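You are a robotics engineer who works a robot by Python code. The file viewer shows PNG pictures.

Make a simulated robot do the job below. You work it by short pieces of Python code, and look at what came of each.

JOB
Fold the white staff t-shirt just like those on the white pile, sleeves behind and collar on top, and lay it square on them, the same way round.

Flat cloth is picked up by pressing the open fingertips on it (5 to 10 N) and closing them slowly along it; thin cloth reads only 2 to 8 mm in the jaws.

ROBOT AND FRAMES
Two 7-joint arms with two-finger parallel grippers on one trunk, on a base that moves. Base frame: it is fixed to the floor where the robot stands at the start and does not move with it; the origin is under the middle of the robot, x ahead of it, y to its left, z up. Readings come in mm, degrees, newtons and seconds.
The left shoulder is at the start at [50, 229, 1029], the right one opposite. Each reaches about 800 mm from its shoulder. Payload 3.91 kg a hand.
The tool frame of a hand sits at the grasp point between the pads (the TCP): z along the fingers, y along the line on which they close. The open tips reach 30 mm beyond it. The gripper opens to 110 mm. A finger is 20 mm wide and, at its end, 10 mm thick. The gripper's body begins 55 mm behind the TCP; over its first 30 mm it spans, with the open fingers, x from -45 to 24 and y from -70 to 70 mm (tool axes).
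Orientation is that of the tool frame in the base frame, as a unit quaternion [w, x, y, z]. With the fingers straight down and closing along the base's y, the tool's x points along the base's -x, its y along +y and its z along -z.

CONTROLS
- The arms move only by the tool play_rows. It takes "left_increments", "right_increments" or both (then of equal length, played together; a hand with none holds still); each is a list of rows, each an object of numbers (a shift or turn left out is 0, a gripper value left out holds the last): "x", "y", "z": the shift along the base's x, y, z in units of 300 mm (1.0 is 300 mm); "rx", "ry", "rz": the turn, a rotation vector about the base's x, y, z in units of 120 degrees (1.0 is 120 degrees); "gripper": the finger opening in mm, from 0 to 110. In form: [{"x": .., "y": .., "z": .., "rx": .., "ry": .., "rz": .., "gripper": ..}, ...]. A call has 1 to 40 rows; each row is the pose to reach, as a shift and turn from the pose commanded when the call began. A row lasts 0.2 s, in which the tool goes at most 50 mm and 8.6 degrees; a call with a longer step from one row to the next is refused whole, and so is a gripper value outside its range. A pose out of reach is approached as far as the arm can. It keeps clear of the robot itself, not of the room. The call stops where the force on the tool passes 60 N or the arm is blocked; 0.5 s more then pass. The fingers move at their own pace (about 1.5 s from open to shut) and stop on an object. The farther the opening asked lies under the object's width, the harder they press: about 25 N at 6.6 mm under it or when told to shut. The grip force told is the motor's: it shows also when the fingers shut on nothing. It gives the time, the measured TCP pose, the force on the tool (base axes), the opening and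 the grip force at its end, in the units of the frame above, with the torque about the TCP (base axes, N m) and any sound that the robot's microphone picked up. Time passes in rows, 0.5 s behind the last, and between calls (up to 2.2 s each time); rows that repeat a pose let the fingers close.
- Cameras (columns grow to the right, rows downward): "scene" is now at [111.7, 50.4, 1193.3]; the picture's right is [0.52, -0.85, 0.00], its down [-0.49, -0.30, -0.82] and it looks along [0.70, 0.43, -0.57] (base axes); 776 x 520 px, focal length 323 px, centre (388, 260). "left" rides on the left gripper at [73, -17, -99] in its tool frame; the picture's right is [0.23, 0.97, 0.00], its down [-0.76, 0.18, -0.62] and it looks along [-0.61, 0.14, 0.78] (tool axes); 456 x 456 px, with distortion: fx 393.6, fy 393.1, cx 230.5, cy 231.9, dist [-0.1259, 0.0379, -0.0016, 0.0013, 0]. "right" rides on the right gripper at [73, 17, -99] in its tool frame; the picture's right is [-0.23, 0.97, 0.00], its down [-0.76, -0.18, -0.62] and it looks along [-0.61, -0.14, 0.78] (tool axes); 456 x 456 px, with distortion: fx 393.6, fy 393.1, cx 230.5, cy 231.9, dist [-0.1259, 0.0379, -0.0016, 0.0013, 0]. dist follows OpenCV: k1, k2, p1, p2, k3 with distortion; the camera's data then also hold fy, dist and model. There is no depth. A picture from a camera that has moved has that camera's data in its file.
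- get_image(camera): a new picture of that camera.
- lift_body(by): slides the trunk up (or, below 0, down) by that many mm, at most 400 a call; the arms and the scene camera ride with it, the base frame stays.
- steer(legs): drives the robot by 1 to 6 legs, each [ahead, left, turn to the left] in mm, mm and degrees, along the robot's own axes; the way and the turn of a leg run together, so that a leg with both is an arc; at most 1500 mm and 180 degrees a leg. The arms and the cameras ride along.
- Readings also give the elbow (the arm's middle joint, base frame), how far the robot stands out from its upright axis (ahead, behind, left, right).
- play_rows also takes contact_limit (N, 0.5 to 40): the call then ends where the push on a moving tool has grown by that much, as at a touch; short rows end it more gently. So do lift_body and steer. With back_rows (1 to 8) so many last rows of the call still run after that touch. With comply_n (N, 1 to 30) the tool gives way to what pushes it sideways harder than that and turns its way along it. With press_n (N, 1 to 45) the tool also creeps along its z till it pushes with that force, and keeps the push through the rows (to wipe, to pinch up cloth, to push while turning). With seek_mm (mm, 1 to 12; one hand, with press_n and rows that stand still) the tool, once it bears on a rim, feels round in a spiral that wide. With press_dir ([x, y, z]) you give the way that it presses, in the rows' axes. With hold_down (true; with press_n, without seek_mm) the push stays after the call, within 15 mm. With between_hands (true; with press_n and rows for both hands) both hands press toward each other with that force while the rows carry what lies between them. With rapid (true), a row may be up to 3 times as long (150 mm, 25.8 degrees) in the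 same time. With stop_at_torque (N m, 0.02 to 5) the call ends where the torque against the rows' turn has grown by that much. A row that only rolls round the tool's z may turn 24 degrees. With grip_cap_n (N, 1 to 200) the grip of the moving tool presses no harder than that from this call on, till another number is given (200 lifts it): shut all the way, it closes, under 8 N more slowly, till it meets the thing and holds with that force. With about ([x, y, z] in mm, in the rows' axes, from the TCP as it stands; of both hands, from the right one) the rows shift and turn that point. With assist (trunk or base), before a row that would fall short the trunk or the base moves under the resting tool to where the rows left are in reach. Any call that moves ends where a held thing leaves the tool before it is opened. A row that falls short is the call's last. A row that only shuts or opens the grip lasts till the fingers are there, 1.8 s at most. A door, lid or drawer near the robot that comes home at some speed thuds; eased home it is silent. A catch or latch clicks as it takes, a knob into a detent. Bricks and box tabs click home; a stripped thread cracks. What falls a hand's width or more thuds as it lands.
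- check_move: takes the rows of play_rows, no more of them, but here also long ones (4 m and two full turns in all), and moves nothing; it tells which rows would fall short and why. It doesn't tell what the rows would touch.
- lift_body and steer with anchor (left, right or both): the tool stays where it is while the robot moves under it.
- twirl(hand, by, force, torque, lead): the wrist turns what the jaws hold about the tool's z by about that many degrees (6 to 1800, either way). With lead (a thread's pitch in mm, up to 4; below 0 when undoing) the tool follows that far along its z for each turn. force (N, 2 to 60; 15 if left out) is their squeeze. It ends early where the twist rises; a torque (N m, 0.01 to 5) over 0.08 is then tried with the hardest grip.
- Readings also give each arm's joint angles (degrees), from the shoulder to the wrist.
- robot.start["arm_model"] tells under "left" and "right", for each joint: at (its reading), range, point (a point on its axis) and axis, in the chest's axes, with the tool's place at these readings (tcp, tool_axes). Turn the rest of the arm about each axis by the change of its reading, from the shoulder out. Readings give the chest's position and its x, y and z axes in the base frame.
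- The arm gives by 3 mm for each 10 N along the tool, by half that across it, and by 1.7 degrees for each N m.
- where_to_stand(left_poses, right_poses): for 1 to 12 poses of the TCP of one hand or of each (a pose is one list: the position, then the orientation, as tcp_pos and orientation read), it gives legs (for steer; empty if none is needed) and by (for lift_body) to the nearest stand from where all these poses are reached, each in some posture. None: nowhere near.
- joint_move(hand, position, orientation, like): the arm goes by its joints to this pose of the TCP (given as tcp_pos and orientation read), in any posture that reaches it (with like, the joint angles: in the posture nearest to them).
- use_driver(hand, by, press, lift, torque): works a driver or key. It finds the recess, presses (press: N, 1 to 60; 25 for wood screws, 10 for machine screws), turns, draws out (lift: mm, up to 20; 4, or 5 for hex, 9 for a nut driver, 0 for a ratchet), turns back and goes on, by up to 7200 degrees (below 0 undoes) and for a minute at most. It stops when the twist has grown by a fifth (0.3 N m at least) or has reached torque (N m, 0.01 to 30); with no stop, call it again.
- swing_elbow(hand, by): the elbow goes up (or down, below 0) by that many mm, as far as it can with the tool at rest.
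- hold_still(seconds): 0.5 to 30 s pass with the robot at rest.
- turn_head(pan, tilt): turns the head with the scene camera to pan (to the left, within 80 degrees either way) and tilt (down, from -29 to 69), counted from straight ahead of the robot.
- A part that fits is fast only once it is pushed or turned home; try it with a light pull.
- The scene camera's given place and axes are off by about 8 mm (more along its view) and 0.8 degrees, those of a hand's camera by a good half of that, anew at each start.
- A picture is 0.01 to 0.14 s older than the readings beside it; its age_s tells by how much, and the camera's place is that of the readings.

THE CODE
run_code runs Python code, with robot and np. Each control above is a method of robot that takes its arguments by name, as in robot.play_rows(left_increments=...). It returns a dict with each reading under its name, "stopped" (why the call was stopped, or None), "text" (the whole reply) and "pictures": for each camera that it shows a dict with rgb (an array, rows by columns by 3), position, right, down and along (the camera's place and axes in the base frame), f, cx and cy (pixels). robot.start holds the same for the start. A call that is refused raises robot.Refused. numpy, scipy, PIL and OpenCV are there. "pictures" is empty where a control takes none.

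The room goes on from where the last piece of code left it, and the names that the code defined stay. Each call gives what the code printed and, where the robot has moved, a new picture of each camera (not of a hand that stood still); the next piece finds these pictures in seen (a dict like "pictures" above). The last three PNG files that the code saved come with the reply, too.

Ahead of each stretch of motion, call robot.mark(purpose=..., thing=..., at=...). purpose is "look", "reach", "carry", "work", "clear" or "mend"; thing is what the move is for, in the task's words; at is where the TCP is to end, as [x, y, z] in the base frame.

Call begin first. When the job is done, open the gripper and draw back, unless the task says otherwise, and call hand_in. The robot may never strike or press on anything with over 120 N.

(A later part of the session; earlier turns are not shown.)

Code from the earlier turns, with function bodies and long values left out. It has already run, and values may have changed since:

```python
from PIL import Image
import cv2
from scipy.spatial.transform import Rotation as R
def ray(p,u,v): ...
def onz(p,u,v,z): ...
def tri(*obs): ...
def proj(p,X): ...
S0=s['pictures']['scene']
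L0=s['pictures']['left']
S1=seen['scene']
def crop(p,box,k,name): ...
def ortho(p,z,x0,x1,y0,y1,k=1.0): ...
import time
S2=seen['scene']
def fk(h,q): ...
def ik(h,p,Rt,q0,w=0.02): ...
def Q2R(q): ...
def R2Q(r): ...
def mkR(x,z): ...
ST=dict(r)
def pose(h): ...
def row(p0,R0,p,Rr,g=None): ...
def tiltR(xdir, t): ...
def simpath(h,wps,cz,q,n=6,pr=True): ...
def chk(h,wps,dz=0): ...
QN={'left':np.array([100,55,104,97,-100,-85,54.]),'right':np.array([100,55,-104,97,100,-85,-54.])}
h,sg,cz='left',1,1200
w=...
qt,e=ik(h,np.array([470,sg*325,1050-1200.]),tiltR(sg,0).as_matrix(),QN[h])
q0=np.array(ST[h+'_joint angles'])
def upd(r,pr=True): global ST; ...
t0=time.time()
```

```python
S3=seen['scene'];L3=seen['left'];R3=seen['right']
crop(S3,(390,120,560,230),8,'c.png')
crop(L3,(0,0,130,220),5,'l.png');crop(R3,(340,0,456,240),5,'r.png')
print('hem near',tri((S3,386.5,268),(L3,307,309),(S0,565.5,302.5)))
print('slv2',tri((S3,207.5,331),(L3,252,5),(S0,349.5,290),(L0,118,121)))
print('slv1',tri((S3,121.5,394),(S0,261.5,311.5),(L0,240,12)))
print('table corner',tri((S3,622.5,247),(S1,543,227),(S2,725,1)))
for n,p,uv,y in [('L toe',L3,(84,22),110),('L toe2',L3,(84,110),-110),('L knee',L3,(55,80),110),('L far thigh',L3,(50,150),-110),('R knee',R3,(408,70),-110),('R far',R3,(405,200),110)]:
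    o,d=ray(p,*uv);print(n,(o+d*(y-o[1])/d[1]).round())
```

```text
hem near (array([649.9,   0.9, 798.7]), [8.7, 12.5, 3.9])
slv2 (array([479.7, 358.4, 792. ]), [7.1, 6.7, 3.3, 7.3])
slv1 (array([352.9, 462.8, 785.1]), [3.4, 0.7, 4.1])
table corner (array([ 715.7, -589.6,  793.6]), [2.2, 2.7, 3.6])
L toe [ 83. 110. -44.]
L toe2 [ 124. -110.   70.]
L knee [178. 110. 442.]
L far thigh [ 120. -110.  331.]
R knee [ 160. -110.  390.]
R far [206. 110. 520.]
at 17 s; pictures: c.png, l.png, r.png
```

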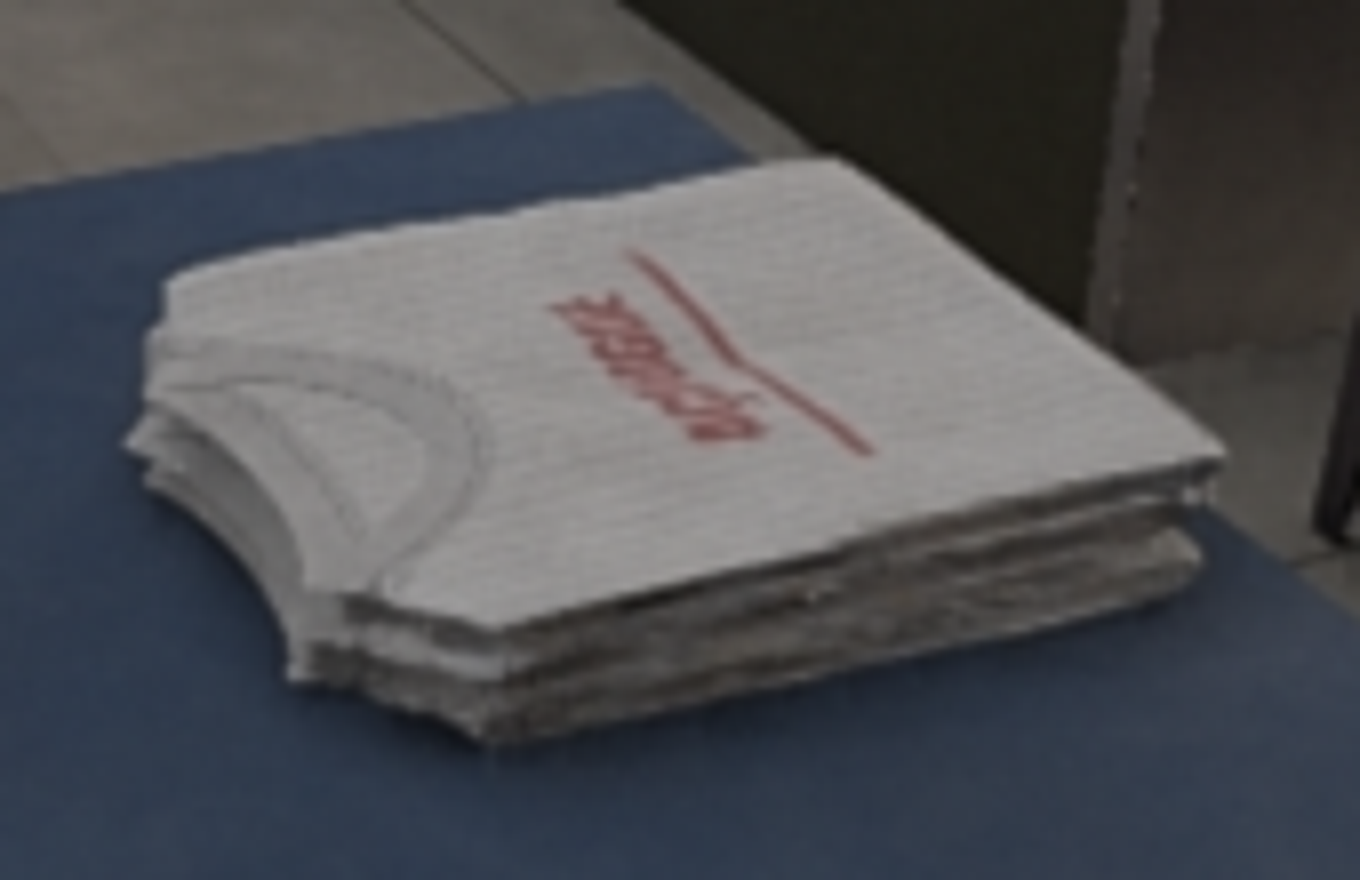

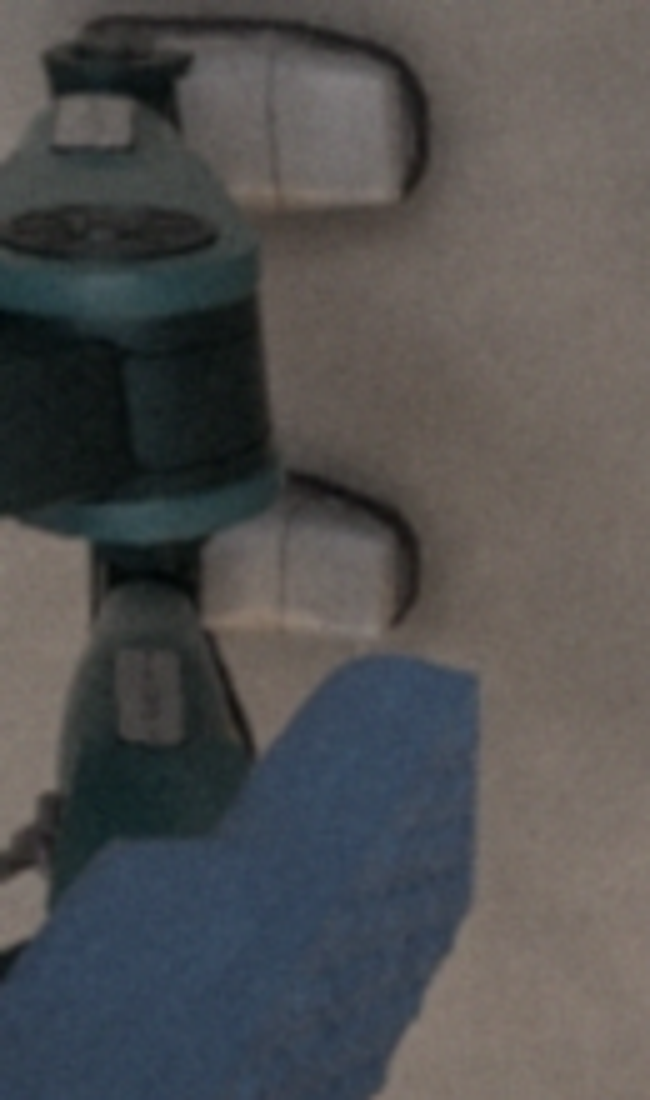

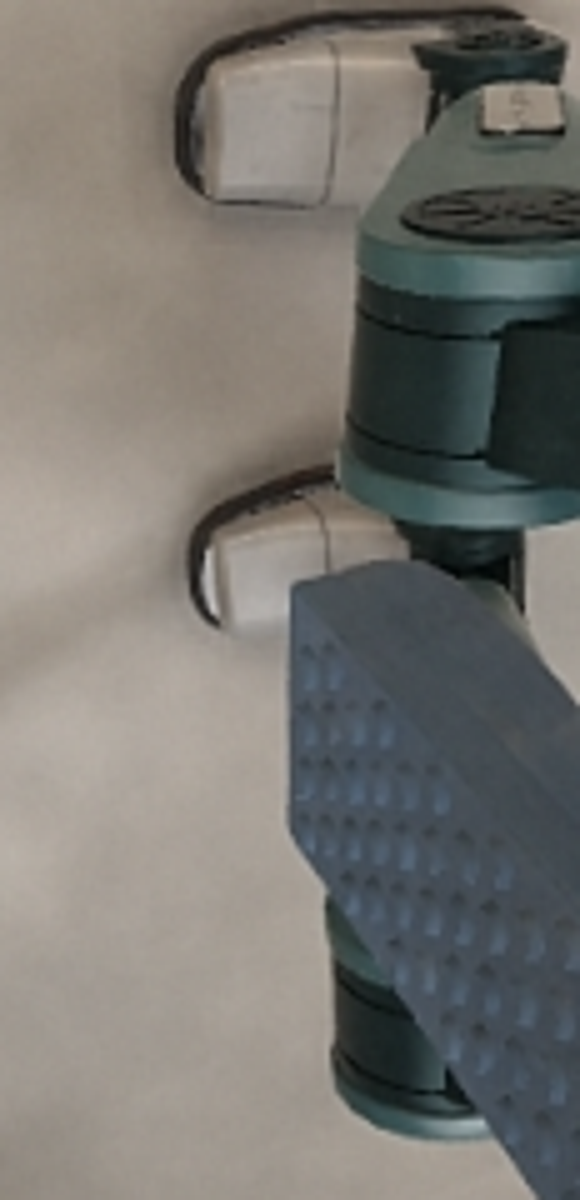

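```python
Z=786
A=onz(S3,0,432.5,Z);B=onz(S3,622.5,247,Z);print(A,B,np.degrees(np.arctan2(B[0]-A[0],A[1]-B[1])))
print(onz(S0,114,290,Z))
TH=np.arctan2(B[0]-A[0],A[1]-B[1])
ea=np.array([np.sin(TH),-np.cos(TH),0]);ev=np.array([np.cos(TH),np.sin(TH),0]);ez=np.array([0,0,1.])
O=B-ea*1440;O[2]=0
def W(a,v,z): return O+ea*a+ev*v+ez*z
def T(p): p=np.array(p,float)-O;return np.array([p@ea,p@ev,p[2]])
def orthoT(p,z,a0,a1,v0,v1,k=1.0,grid=50,gain=1.4):
    As=a0+np.arange(int((a1-a0)*k))/k;Vs=v1-np.arange(int((v1-v0)*k))/k
    V,Aa=np.meshgrid(Vs,As,indexing='ij')
    P=O+Aa.reshape(-1,1)*ea+V.reshape(-1,1)*ev+ez*z
    uv=proj(p,P).astype(np.float32).reshape(*V.shape,2)
    im=np.clip(cv2.remap(p['rgb'],uv[...,0],uv[...,1],cv2.INTER_CUBIC)*float(gain),0,255).astype(np.uint8)
    if grid:
        for a in range(int(np.ceil(a0/grid))*grid,int(a1),grid):
            x=int(round((a-a0)*k))
            for v in range(int(np.ceil(v0/grid))*grid,int(v1),grid):
                y=int(round((v1-v)*k));cv2.drawMarker(im,(x,y),(0,200,0),cv2.MARKER_CROSS,5,1)
            if a%(2*grid)==0:cv2.putText(im,str(a),(x-12,12),0,.4,(255,255,0),1)
        for v in range(int(np.ceil(v0/grid))*grid,int(v1),grid):
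            if v%(2*grid)==0:cv2.putText(im,str(v),(0,int((v1-v)*k)+4),0,.4,(255,255,0),1)
    return im
Image.fromarray(orthoT(S3,Z+3,-20,1500,-50,800,1)).save('o0.png')
c=lambda x,y:(390+x/8-.44,120+y/8-.44)
c1=lambda x,y:(300+x/7-.43,135+y/7-.43)
for n,a_,b_ in [('NRtop',c(1226,450),c1(1093,296)),('NLtop',c(505,630),c1(492,484)),('neckN',c(306,588),c1(303,478)),('line near',c(874,455),c1(800,326)),('NLbot',c(492,745),c1(503,602))]:
    X,e=tri((S3,*a_),(S1,*b_));print(n,T(X).round(),e)
print(O,W(517,-220,0),np.degrees(TH))
```

```text
[287.61797269 621.60387952 786.        ] [ 724.02854468 -600.49357212  786.        ] 19.6516284741424
[243.27330083 753.30547242 786.        ]
NRtop [1407.  293.  835.] [0.5, 0.5]
NLtop [1090.  277.  837.] [1.3, 1.3]
neckN [1039.  329.  832.] [1.1, 1.1]
line near [1273.  329.  839.] [0.1, 0.1]
NLbot [1092.  276.  788.] [1.2, 1.2]
[239.75609966 755.63333897   0.        ] [206.43730357 194.76003971   0.        ] 19.6516284741424
at 17 s; pictures: o0.png
```

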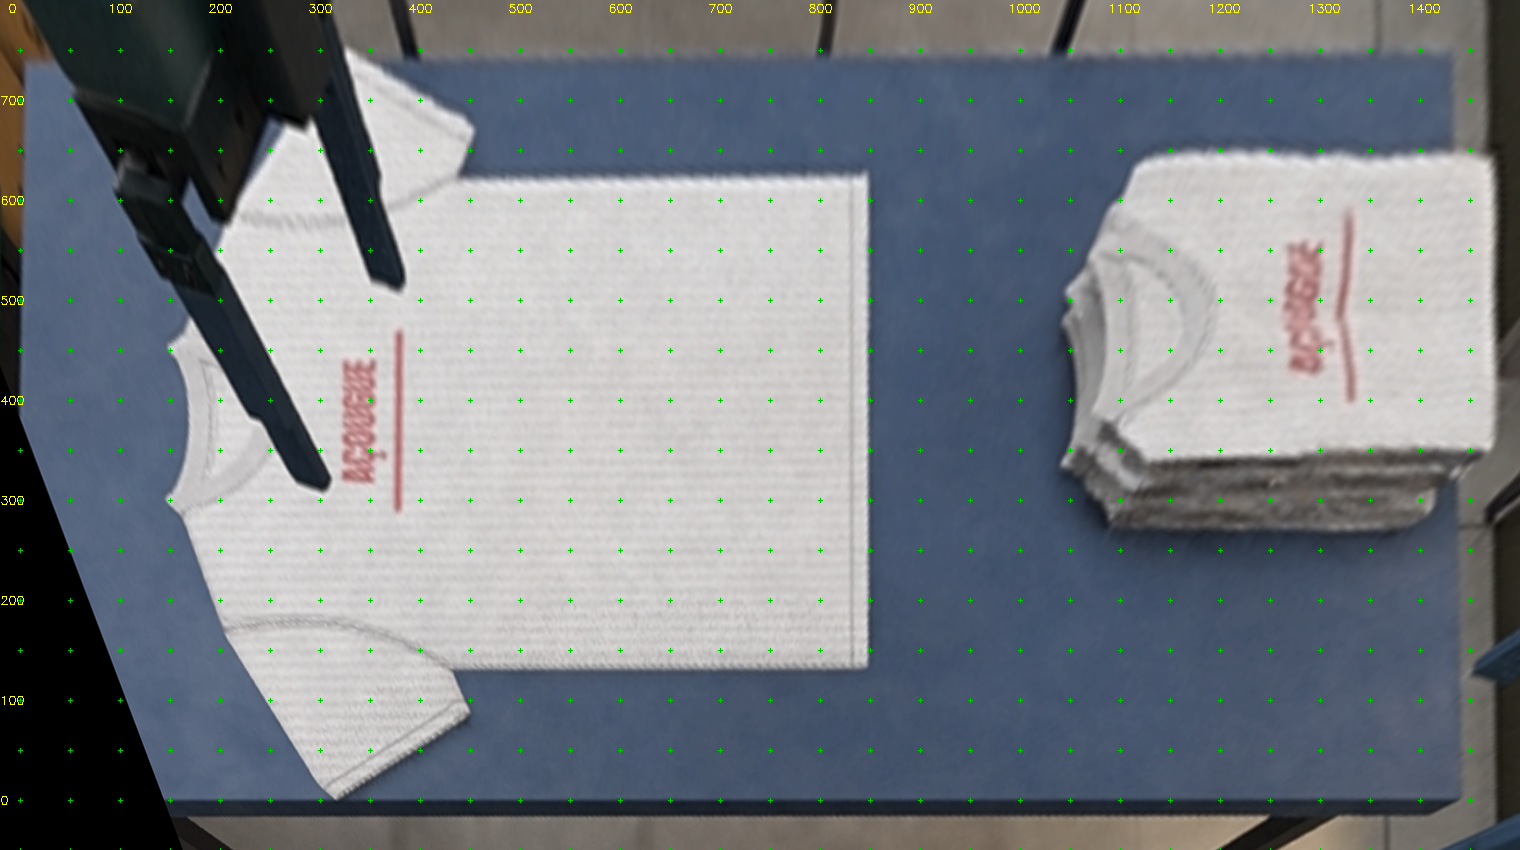

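```python
Image.fromarray(orthoT(S3,836,980,1480,200,640,2)).save('o0.png')
def drive_to(a,v,head,pr=True,**kw):
    x,y,hd=ST['robot x, y, heading'];P=W(a,v,0);d=P[:2]-[x,y];t=np.radians(hd)
    turn=head-hd
    ah=d@[np.cos(t),np.sin(t)];lf=d@[-np.sin(t),np.cos(t)]
    return ah,lf,turn
ah,lf,turn=drive_to(512,-230,np.degrees(TH))
# a leg with a turn is an arc along the robot's own axes: convert the chord
def arc(ah,lf,turn):
    t=np.radians(turn)
    if abs(t)<1e-4:return [float(ah),float(lf),float(turn)]
    M=np.array([[np.sin(t),-(1-np.cos(t))],[1-np.cos(t),np.sin(t)]])/t
    u=np.linalg.solve(M,[ah,lf]);return [float(u[0]),float(u[1]),float(turn)]
leg=arc(ah,lf,turn);print(leg)
robot.mark(purpose='reach',thing='white staff t-shirt',at=W(187,240,1080).tolist())
upd(robot.steer(legs=[leg]))
print(T(ST['robot x, y, heading']),T(ST['chest position']))
```

```text
[229.78952044796856, 158.94746764613558, 19.851628474142398]
t 19.2 stopped None
left [522.5, 660.6, 1079.6] F [-0.4, 0.1, -0.1] open 110.1 gf 0.2 q [104.5, 59.6, -96.7, 96.3, 97.9, -95.1, -53.6]
right [748.8, 51.5, 1080.0] F [0.0, 0.1, -0.1] open 110.1 gf 0.1 q [105.2, 59.7, -97.6, 96.6, 98.0, -94.7, -53.4]
base [196.3, 192.1, 20.6] chest [195.1, 192.4, 1199.7] out [540.0, 300.0, 550.0, 550.0]
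[ 516.09592684 -230.44142647   20.6       ] [ 515.40984003 -231.47064213 1199.7       ]
at 19 s; pictures: scene, right, left, o0.png
```

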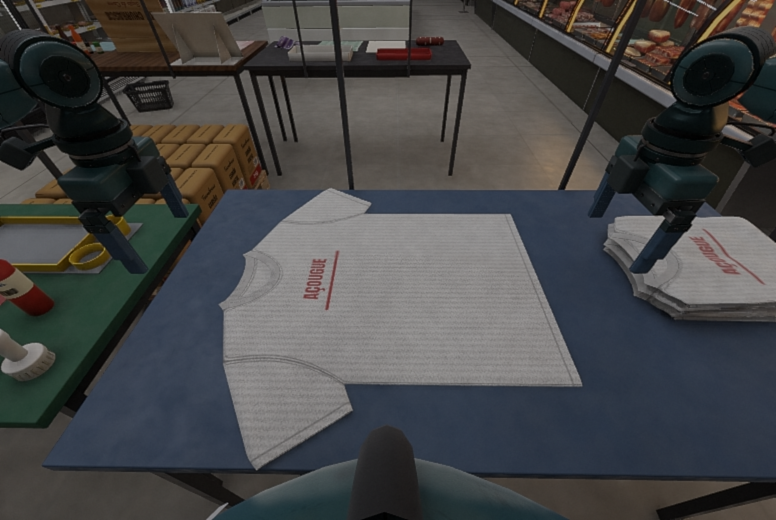

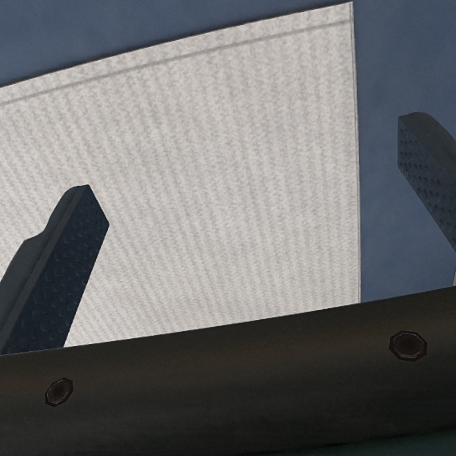

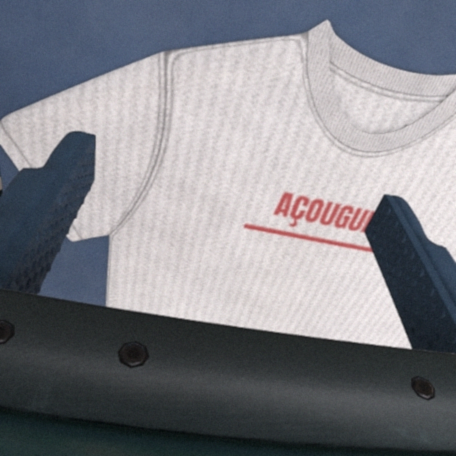

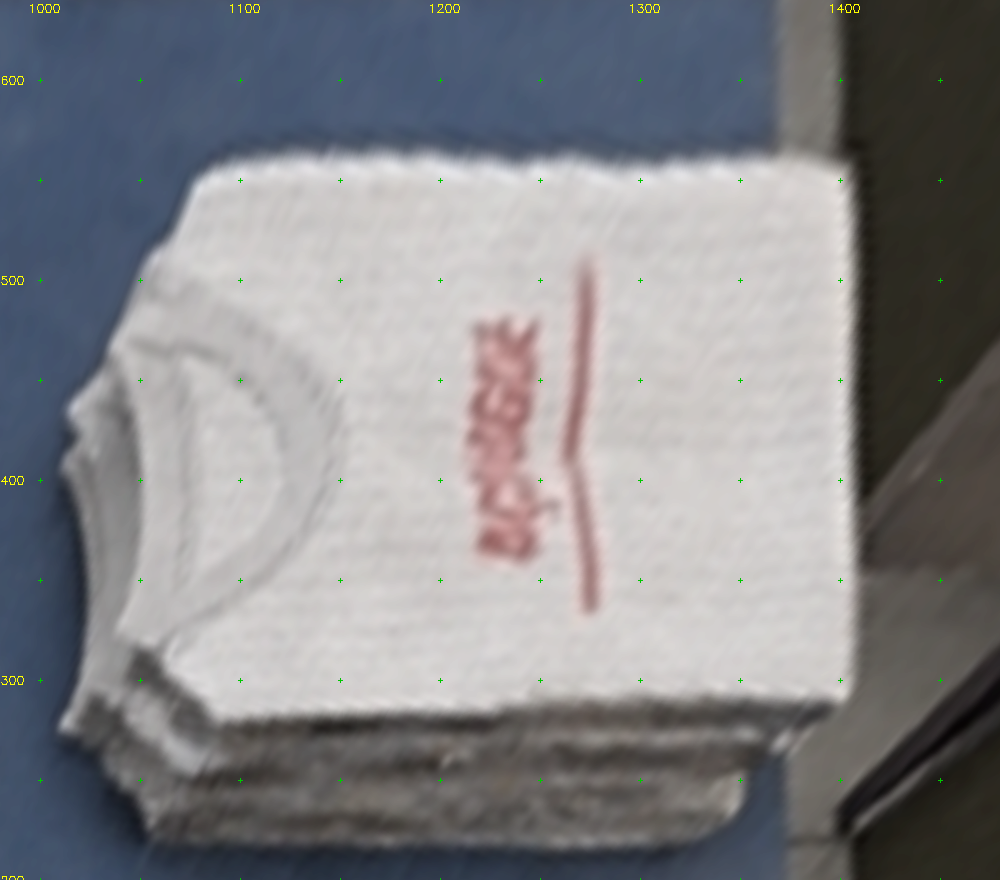

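```python
S4=seen['scene'];L4=seen['left'];R4=seen['right']
Image.fromarray(orthoT(S4,Z+3,-20,1480,-50,800,1)).save('o0.png')
Image.fromarray(np.hstack([orthoT(L4,Z+3,100,500,-20,560,1.5,gain=1),orthoT(R4,Z+3,550,950,-20,560,1.5,gain=1)])).save('o1.png')
for n,o in dict(neckN=[(S4,219,304.5),(L4,328,19)],shN=[(S4,223.5,362),(L4,162,51)],pitN=[(S4,345,384),(L4,108,236)],line=[(S4,327,310),(L4,244,226)],hemN=[(S4,582.5,386.5),(R4,353,1.5)]).items():
    X,e=tri(*o);print(n,T(X).round(1),e,[T(onz(*k,Z+3)).round() for k in o])
```

```text
neckN [147.8 310.2 788.3] [6.4, 6.4] [array([146., 303., 789.]), array([151., 316., 789.])]
shN [211.2 171.2 796.1] [4.2, 4.2] [array([205., 171., 789.]), array([216., 174., 789.])]
pitN [440.2 133.8 801.4] [7.2, 7.2] [array([435., 133., 789.]), array([457., 137., 789.])]
line [384.9 293.1 799.8] [8.2, 8.2] [array([380., 292., 789.]), array([399., 303., 789.])]
hemN [843.  131.2 800.2] [4.0, 4.0] [array([853., 133., 789.]), array([839., 131., 789.])]
at 19 s; pictures: o0.png, o1.png
```

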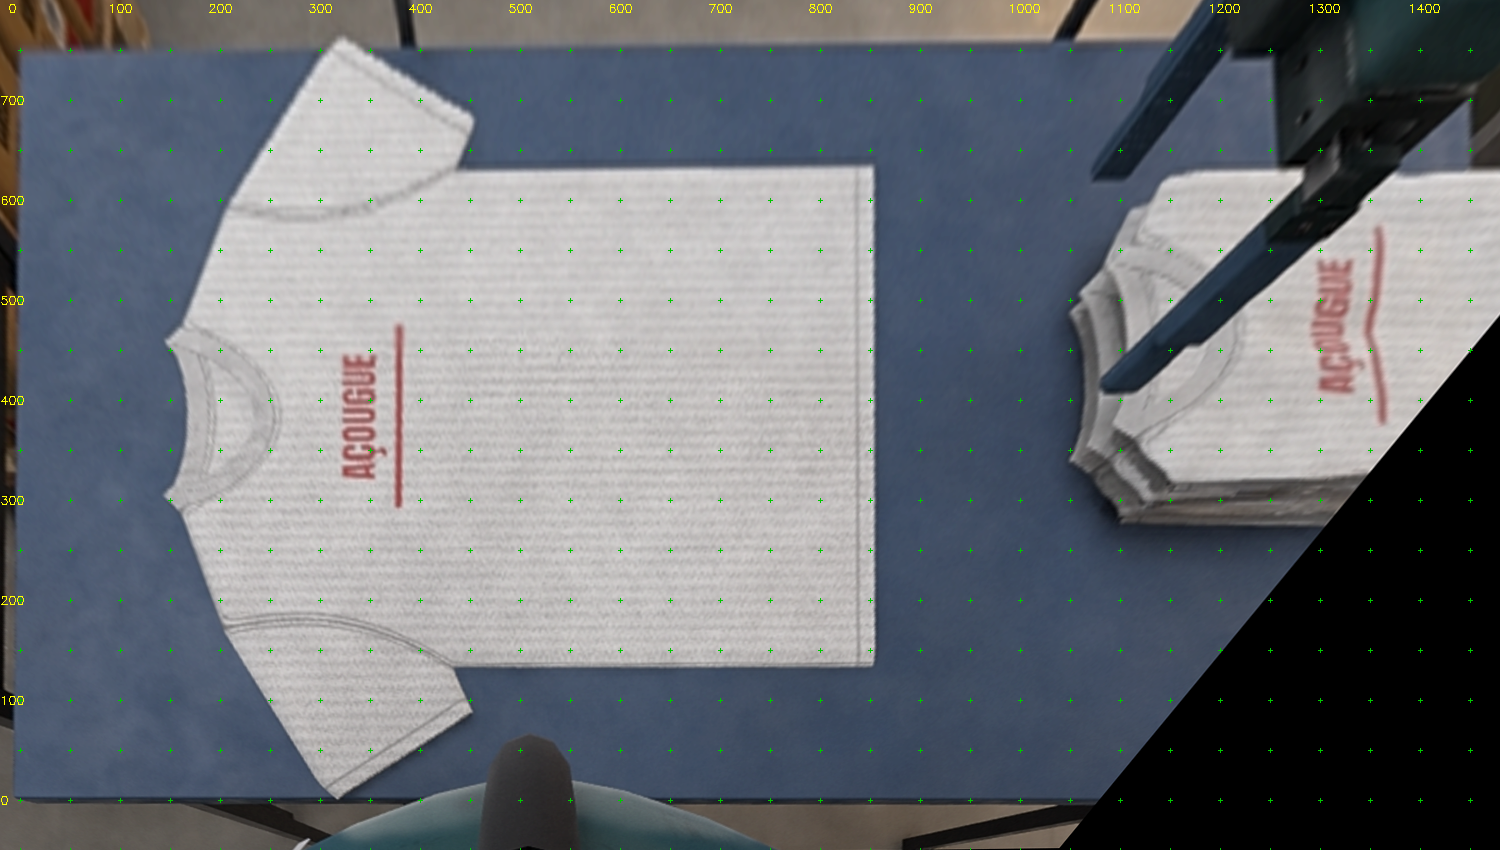

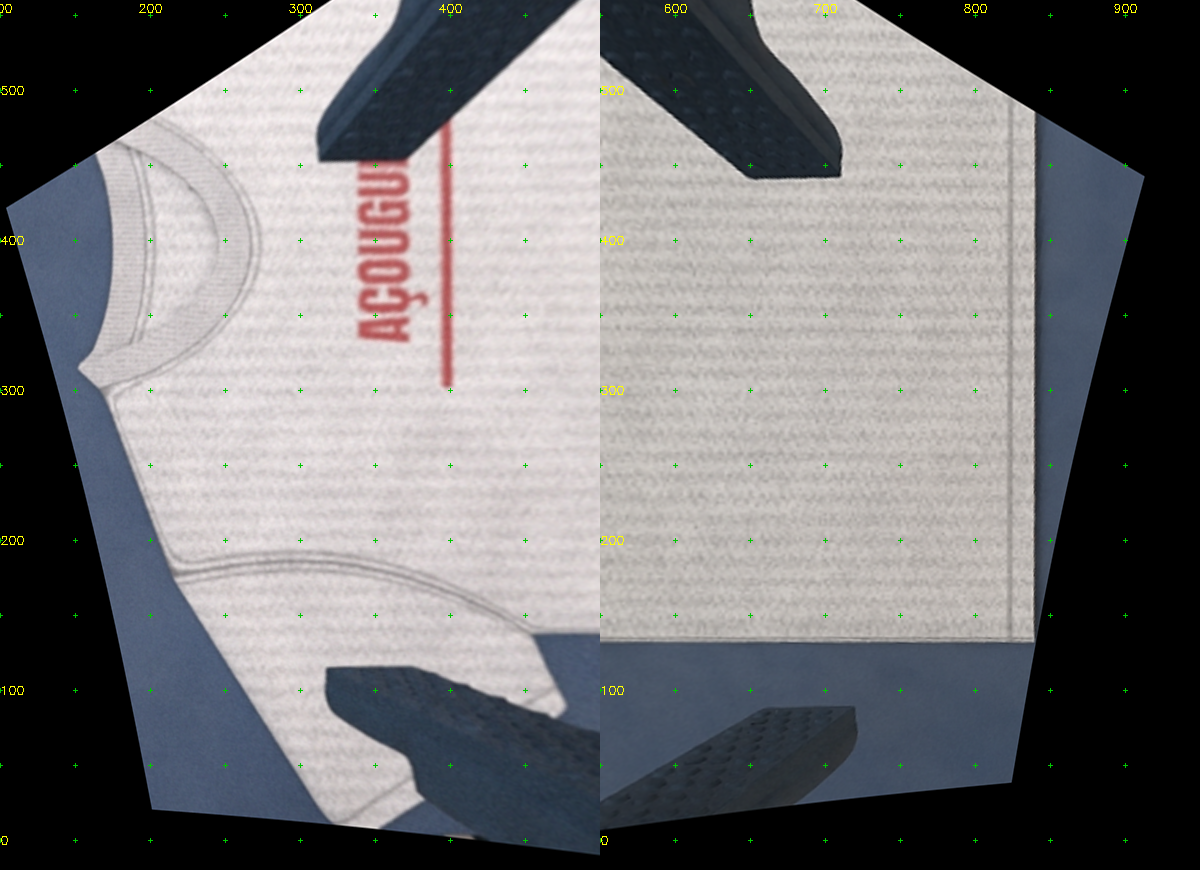

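```python
def TR(h,t=0,side=0):
    # camera outside, fingers close along v; t: lean away from the robot, side: lean toward the other hand
    sg=1 if h=='left' else -1
    z=ev*np.sin(np.radians(t))-ez*np.cos(np.radians(t))
    z=z*np.cos(np.radians(side))+ea*sg*np.sin(np.radians(side))
    return mkR(-ea*sg,z)
def plan(wps,step=40,dang=7,ease=True,hold=0):
    # wps: {hand:[(p,R,g),...]} equal length; straight segments, eased at both ends
    hs=list(wps);n=len(wps[hs[0]]);P={};seg=np.zeros(n)
    for h in hs:
        p0,r0=pose(h);P[h]=[(p0,r0,None)]+[(np.array(p,float),rr,g) for p,rr,g in wps[h]]
        for i in range(n):
            seg[i]=max(seg[i],np.linalg.norm(P[h][i+1][0]-P[h][i][0])/step,np.degrees((P[h][i+1][1]*P[h][i][1].inv()).magnitude())/dang,1e-3)
    cum=np.r_[0,np.cumsum(seg)];tot=cum[-1]
    N=int(np.ceil(tot+(1.2 if ease else 0)))
    w=np.ones(N)
    if ease and N>=4: w[0]=w[-1]=.5;w[1]=w[-2]=.9
    us=np.cumsum(w)/w.sum()*tot
    out={}
    for h in hs:
        rows=[]
        for u in us:
            i=min(n-1,np.searchsorted(cum,u-1e-9)-1);f=min(1,max(0,(u-cum[i])/seg[i]))
            a,b=P[h][i],P[h][i+1]
            rr=R.from_rotvec((b[1]*a[1].inv()).as_rotvec()*f)*a[1]
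            rows.append(row(P[h][0][0],P[h][0][1],a[0]+(b[0]-a[0])*f,rr,b[2]))
        out[h+'_increments']=rows+[dict(rows[-1])]*hold
    return out
def go(wps,step=40,dang=7,ease=True,hold=0,pr=True,**kw):
    r=robot.play_rows(**plan(wps,step,dang,ease,hold),**kw);upd(r,False)
    if pr: show()
    return r
def show():
    r=ST;print('t',r['t'],'stopped',r['stopped'],'chest',T(r['chest position']).round())
    for h in ('left','right'):
        F=np.array(r[h+'_wrist_force'])
        print(h,T(r[h+'_tcp_pos']).round(1),'F(a,v,z)',np.round([F@ea,F@ev,F[2]],1),'open',r[h+'_opening'],'gf',r[h+'_gripper_force'],'q',r[h+'_joint angles'])
    for l in r['text'].split('\n'):
        if any(k in l.lower() for k in ('sound','short','heard','left the','leaves')):print(l)
robot.mark(purpose='reach',thing='white staff t-shirt',at=W(208,238,865).tolist())
r=go({'left':[(W(208,238,865),TR('left'),60)],'right':[(W(827,238,865),TR('right'),60)]})
```

```text
t 21.0 stopped None chest [ 515. -231. 1199.]
left [208.1 237.6 864.3] F(a,v,z) [ 0.  -0.2 -0.1] open 60.5 gf 0.0 q [82.7, 53.2, -106.3, 91.9, 84.5, -68.1, -50.4]
right [827.2 237.7 864.9] F(a,v,z) [ 0.1 -0.1  0.1] open 59.8 gf 0.1 q [83.5, 55.9, -107.5, 93.0, 85.0, -67.5, -50.7]
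at 21 s; pictures: scene, right, left
```

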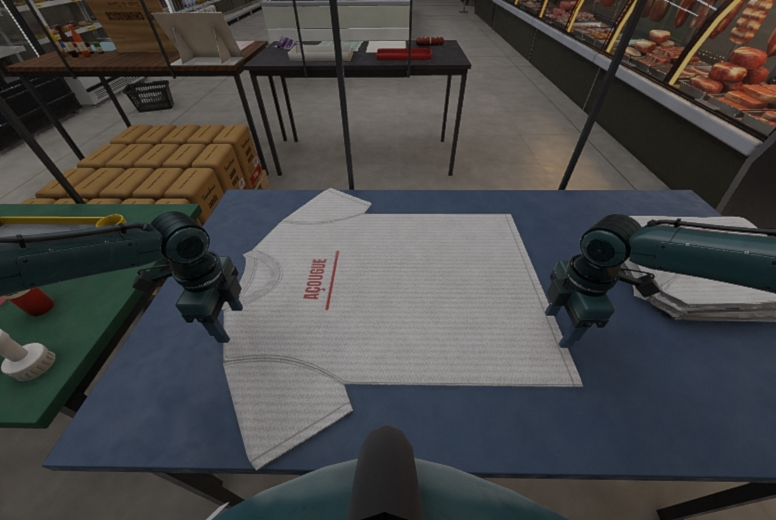

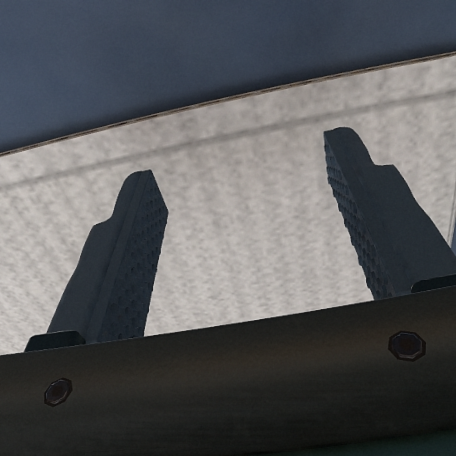

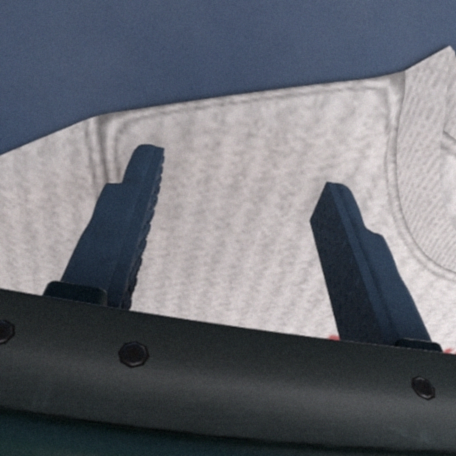

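```python
S5=seen['scene'];L5=seen['left'];R5=seen['right']
print(T(tri((L4,328,19),(L5,451,46))[0]),T(tri((L4,162,51),(L5,95,116))[0]),T(tri((L4,305,33),(L5,404,71))[0]))
Zc=799
Image.fromarray(np.hstack([orthoT(L5,Zc,130,300,100,380,3,grid=10,gain=1),orthoT(R5,Zc,730,900,100,380,3,grid=10,gain=1)])).save('o1.png')
```

```text
[149.03795701 311.99457601 803.        ] [214.91134859 174.42878709 792.7       ] [163.42706037 295.49446376 807.9       ]
at 21 s; pictures: o1.png
```

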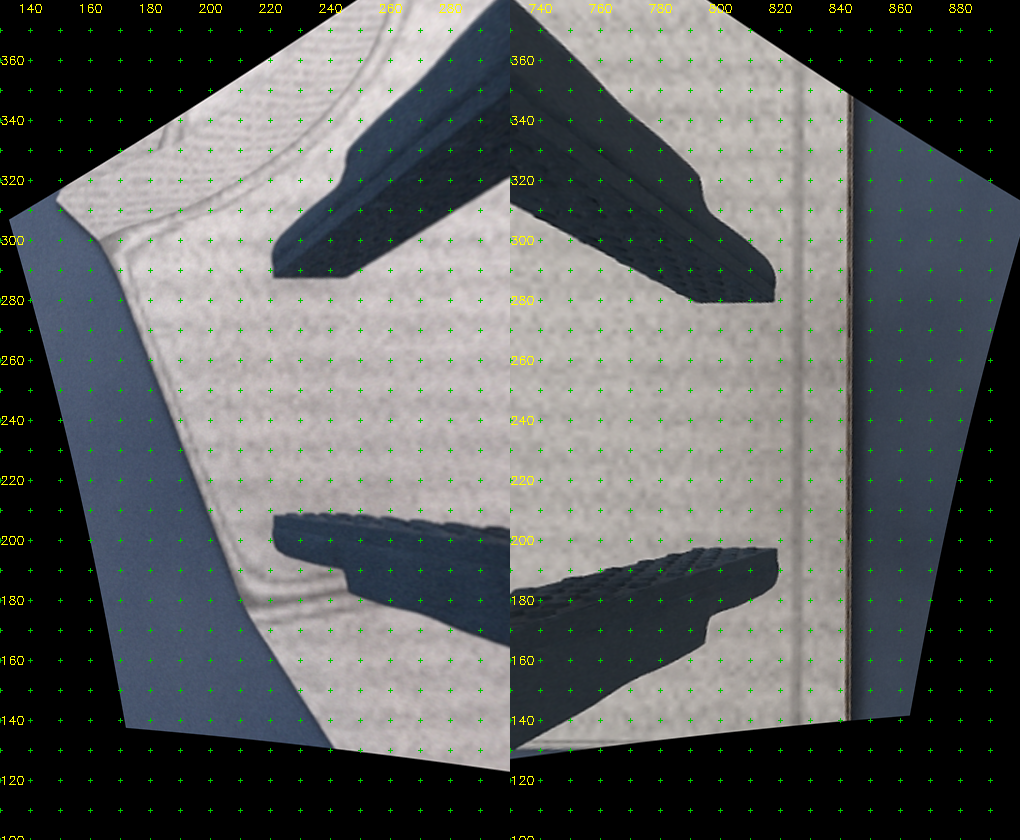

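```python
t0=time.time()
robot.mark(purpose='reach',thing='white staff t-shirt',at=W(208,240,828).tolist())
r=go({'left':[(W(208,240,836),TR('left'),60)],'right':[(W(828,240,836),TR('right'),60)]},step=12,contact_limit=4)
r=upd(robot.play_rows(left_increments=[{}]*5,right_increments=[{}]*5,press_n=7),False);show()
print(r['text']);print(time.time()-t0)
```

```text
t 23.2 stopped stopped in row 4 (right hand): the force on the tool changed by as much as was asked; the commanded pose now lies on the row's line, as far along as the tool got chest [ 515. -231. 1199.]
left [207.9 240.5 836.8] F(a,v,z) [ 0.   0.1 -0.4] open 60.5 gf 0.0 q [79.3, 51.2, -106.5, 88.3, 83.4, -65.2, -51.2]
right [827.7 240.6 838.3] F(a,v,z) [ 0.5 -0.5  2.1] open 59.8 gf 0.1 q [80.1, 54.1, -107.7, 89.9, 83.6, -64.3, -51.2]
t 24.5 stopped None chest [ 515. -233. 1199.]
left [208.6 240.7 834.4] F(a,v,z) [-0.7  0.6  7.6] open 59.5 gf 0.1 q [78.8, 51.1, -106.3, 88.1, 83.2, -64.5, -51.3]
right [827.5 240.4 837.5] F(a,v,z) [ 0.7 -1.2  8.6] open 59.8 gf 0.1 q [79.9, 54.1, -107.6, 89.8, 83.4, -64.1, -51.1]
t: 24.5
left_tcp_pos: [536.6, 640.1, 834.4]
left_orientation: [0.004, 0.576, 0.818, 0.001]
left_wrist_force: [0.3, 0.8, 7.6]
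left_mean force: [-0.48, 0.4, 5.73]
left_ft_torque: [-0.05, 0.08, 0.01]
left_opening: 59.5
left_gripper_force: 0.1
left_joint angles: [78.8, 51.1, -106.3, 88.1, 83.2, -64.5, -51.3]
left_elbow: [273.9, 711.0, 1152.9]
right_tcp_pos: [744.4, 57.2, 837.5]
right_orientation: [-0.003, 0.818, -0.576, 0.002]
right_wrist_force: [-0.9, -1.1, 8.6]
right_mean force: [0.21, -0.49, 5.93]
right_ft_torque: [0.01, -0.07, -0.01]
right_opening: 59.8
right_gripper_force: 0.1
right_joint angles: [79.9, 54.1, -107.6, 89.8, 83.4, -64.1, -51.1]
right_elbow: [585.9, -162.1, 1159.0]
left joints allow a turn about the tool's z of: [120.0, -220.0]
right joints allow a turn about the tool's z of: [220.0, -120.0]
trunk travel left (down, up): [-419.0, 84.0]
robot x, y, heading: [196.5, 192.4, 20.6]
stands out: [530.0, 300.0, 530.0, 540.0]
chest position: [194.0, 192.1, 1199.4]
chest axes: [[0.9373, 0.3486, 0.0013], [-0.3486, 0.9373, -0.0001], [-0.0013, -0.0004, 1.0]]
head pan, tilt: [0.0, 45.1]
38.70502424240112
at 25 s; pictures: scene, right, left
```

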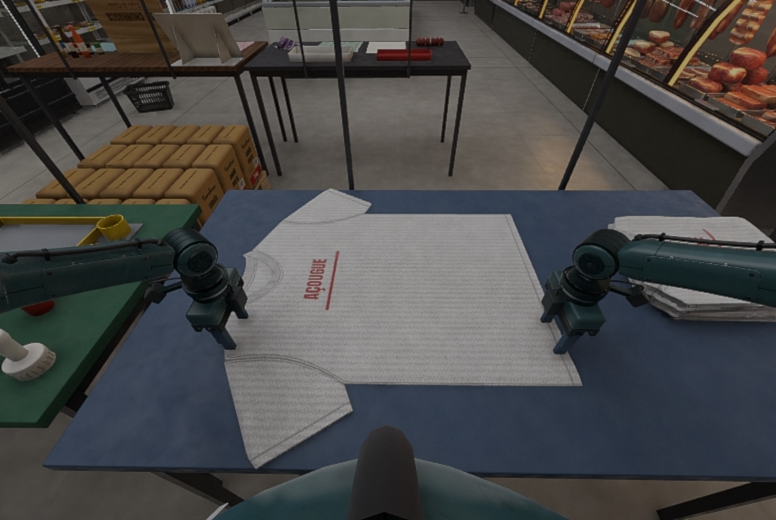

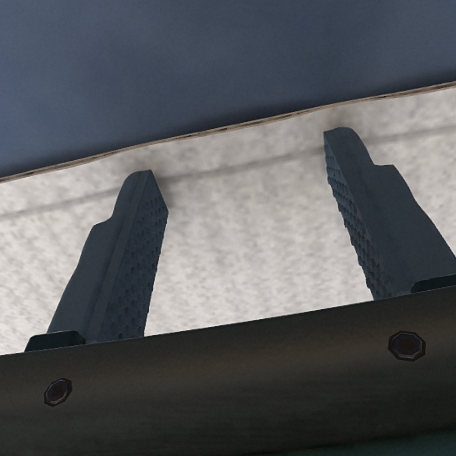

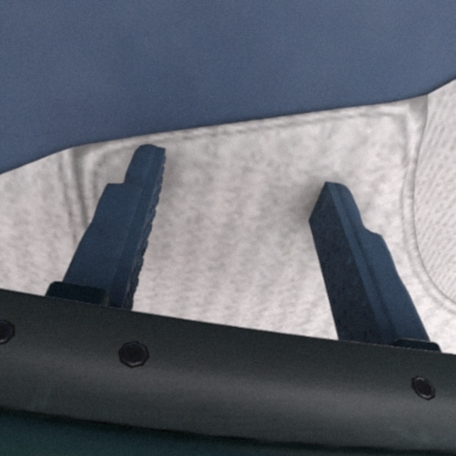

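```python
t0=time.time()
robot.mark(purpose='work',thing='white staff t-shirt',at=ST['left_tcp_pos'])
rows=[{'gripper':float(g)} for g in list(np.linspace(55,0,12))+[0,0]]
r=upd(robot.play_rows(left_increments=rows,right_increments=rows,press_n=7),False);show();print(time.time()-t0)
```

```text
t 34.6 stopped None chest [ 515. -232. 1199.]
left [208.7 240.6 834.4] F(a,v,z) [ 0.8 -0.1  7.3] open 6.4 gf 10.2 q [78.6, 51.1, -106.0, 87.9, 83.5, -64.7, -51.3]
right [827.4 240.3 837.7] F(a,v,z) [-1.  -0.3  6.2] open 3.8 gf 24.8 q [79.6, 54.2, -107.0, 89.7, 83.5, -64.4, -51.4]
159.09438610076904
at 35 s; pictures: scene, right, left
```

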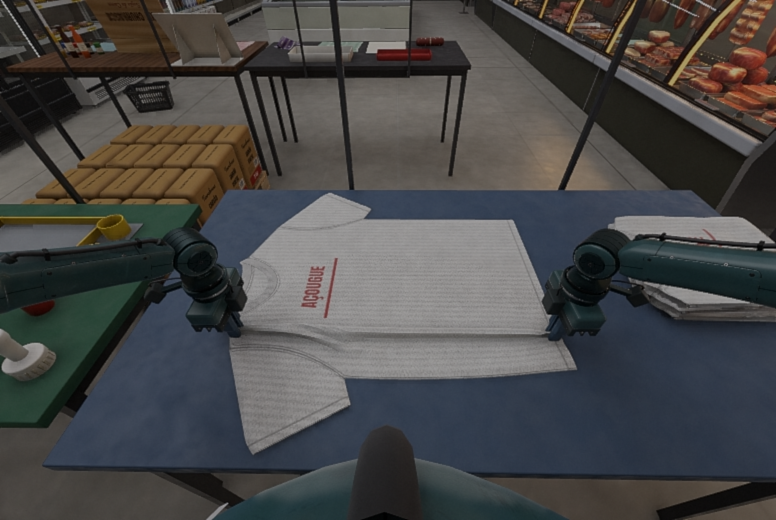

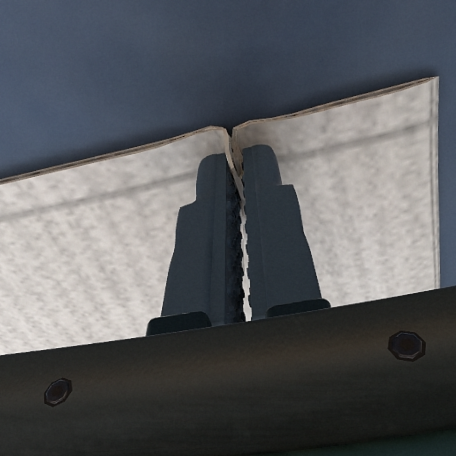

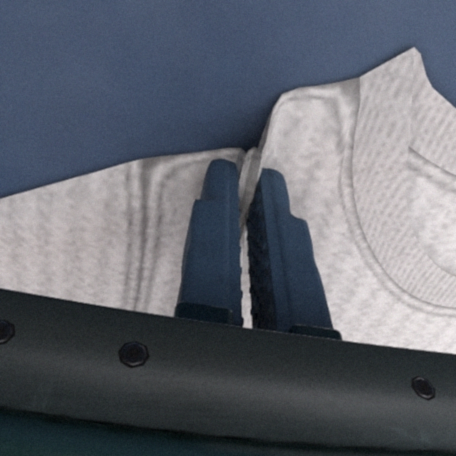

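```python
t0=time.time()
aL,aR=207,829
def both(v,z,t=0,g=None,aL_=None,aR_=None):
    return (W(aL if aL_ is None else aL_,v,z),TR('left',t),g),(W(aR if aR_ is None else aR_,v,z),TR('right',t),g)
def go2(lst,**kw):
    b=[both(*x) for x in lst];return go({'left':[x[0] for x in b],'right':[x[1] for x in b]},**kw)
robot.mark(purpose='work',thing='white staff t-shirt',at=W(aL,260,1080).tolist())
r=go2([(241,860,0),(260,1080,5)],step=28);print(time.time()-t0)
```

```text
t 37.3 stopped None chest [ 515. -231. 1199.]
left [ 206.6  259.9 1076.1] F(a,v,z) [ 0.6 -0.1 -0.6] open 6.1 gf 9.0 q [102.1, 56.0, -94.4, 95.2, 94.1, -91.6, -51.8]
right [ 829.   259.9 1076.4] F(a,v,z) [-0.9  0.2 -0.4] open 3.8 gf 24.9 q [104.1, 59.0, -96.7, 96.7, 94.4, -91.0, -51.7]
39.226698875427246
at 38 s; pictures: scene, right, left
```

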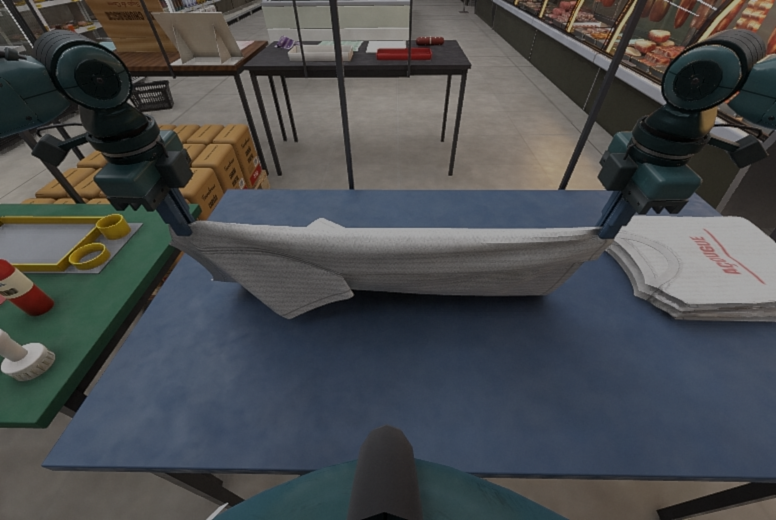

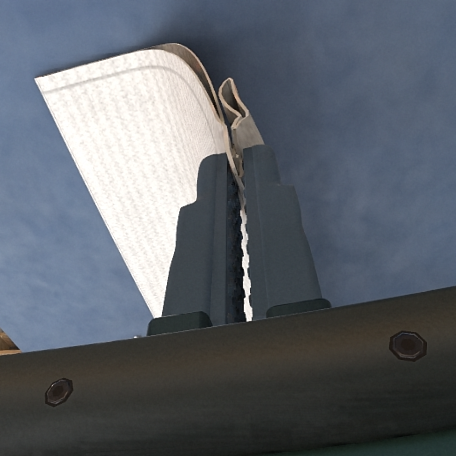

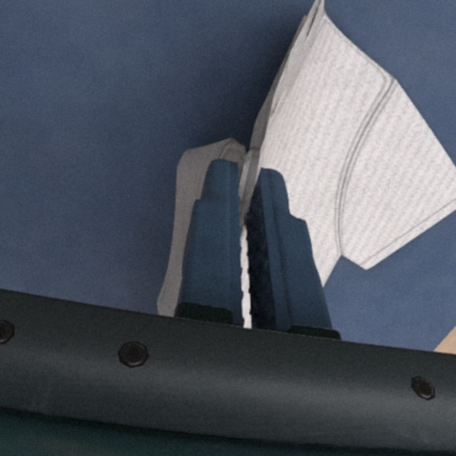

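```python
S6=seen['scene'];L6=seen['left'];R6=seen['right']
crop(R6,(150,20,310,200),5,'r.png');crop(L6,(140,0,380,330),3,'l.png');crop(S6,(150,190,650,340),3,'c.png')
def onv(p,u,v_,vv):
    o,d=ray(p,u,v_);o_=T(o);d_=np.array([d@ea,d@ev,d[2]]);return (o_+d_*(vv-o_[1])/d_[1]).round()
def ona(p,u,v_,aa):
    o,d=ray(p,u,v_);o_=T(o);d_=np.array([d@ea,d@ev,d[2]]);return (o_+d_*(aa-o_[0])/d_[0]).round()
for uv in [(289,319),(354,294),(450,229),(450,294),(545,295),(350,226),(190,224),(597,228)]:print(uv,onv(S6,*uv,255))
```

```text
(289, 319) [312. 255. 808.]
(354, 294) [448. 255. 889.]
(450, 229) [ 601.  255. 1043.]
(450, 294) [621. 255. 891.]
(545, 295) [792. 255. 891.]
(350, 226) [ 454.  255. 1047.]
(190, 224) [ 218.  255. 1048.]
(597, 228) [ 814.  255. 1047.]
at 38 s; pictures: r.png, l.png, c.png
```

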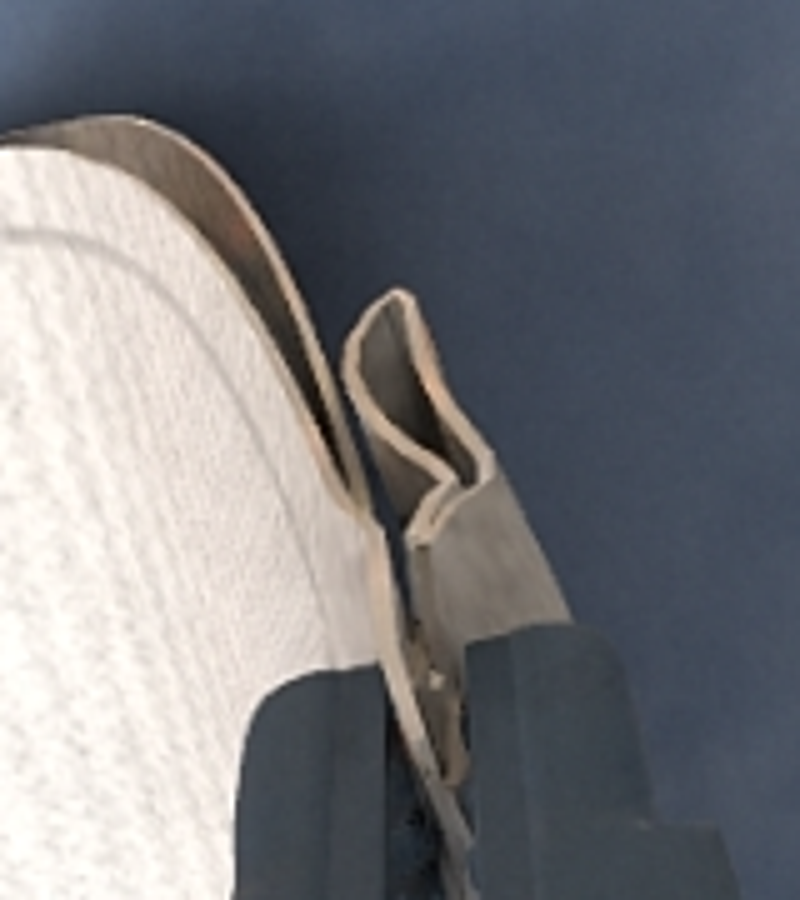

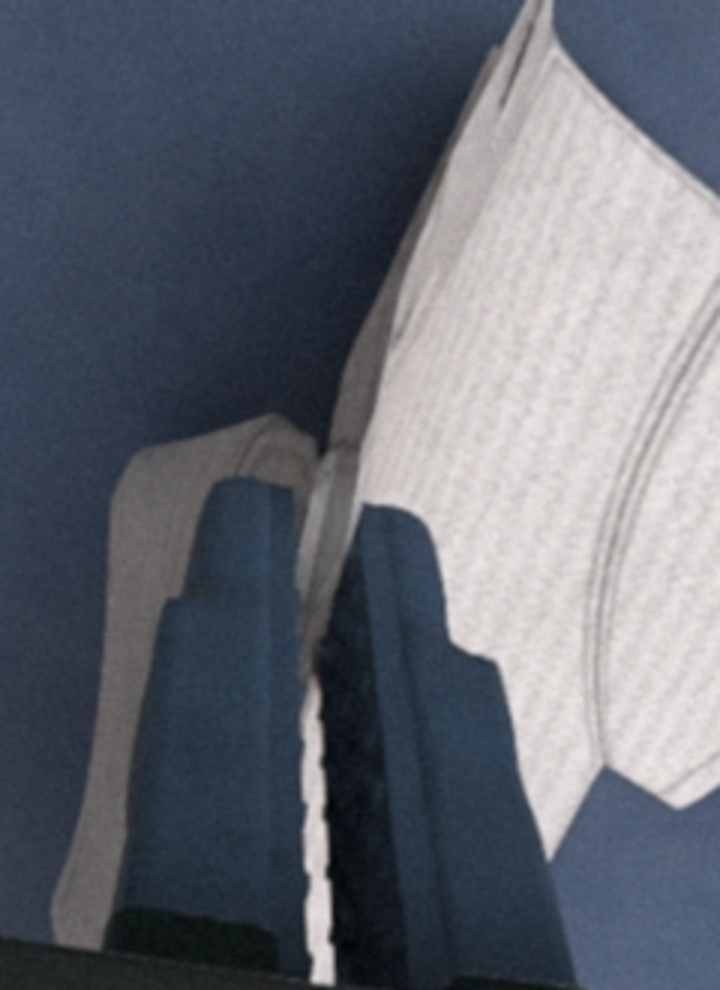

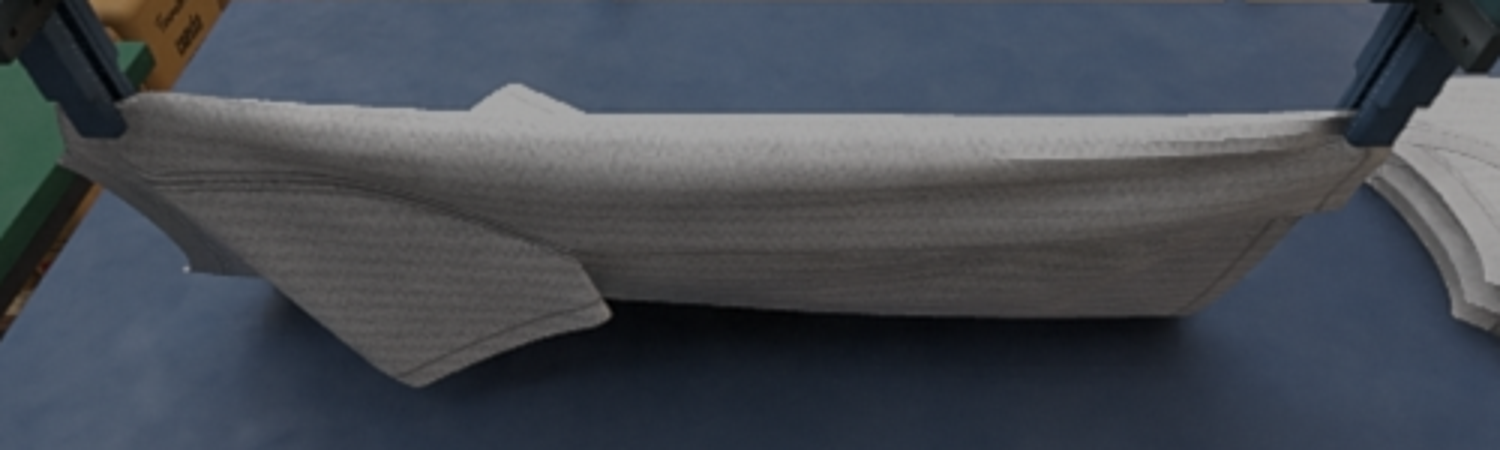

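```python
t0=time.time()
aL,aR=205,831
b=[both(225,1250,18),both(180,1360,30)]
print(robot.check_move(**plan({'left':[x[0] for x in b],'right':[x[1] for x in b]},step=28))['text'])
robot.mark(purpose='work',thing='white staff t-shirt',at=W(aL,180,1360).tolist())
r=go2([(225,1250,18),(180,1360,30)],step=28);print(time.time()-t0)
```

```text
every row is in reach
t 41.0 stopped None chest [ 516. -232. 1200.]
left [ 205.3  178.6 1360.4] F(a,v,z) [ 0.3 -0.4 -0.9] open 5.1 gf 24.8 q [132.6, 58.2, -79.7, 98.4, 100.5, -109.1, -48.2]
right [ 831.   178.6 1360.2] F(a,v,z) [-1.6 -0.6 -0.1] open 3.8 gf 25.2 q [132.6, 60.4, -78.7, 98.9, 100.0, -110.9, -48.4]
41.28169059753418
at 41 s; pictures: scene, right, left
```

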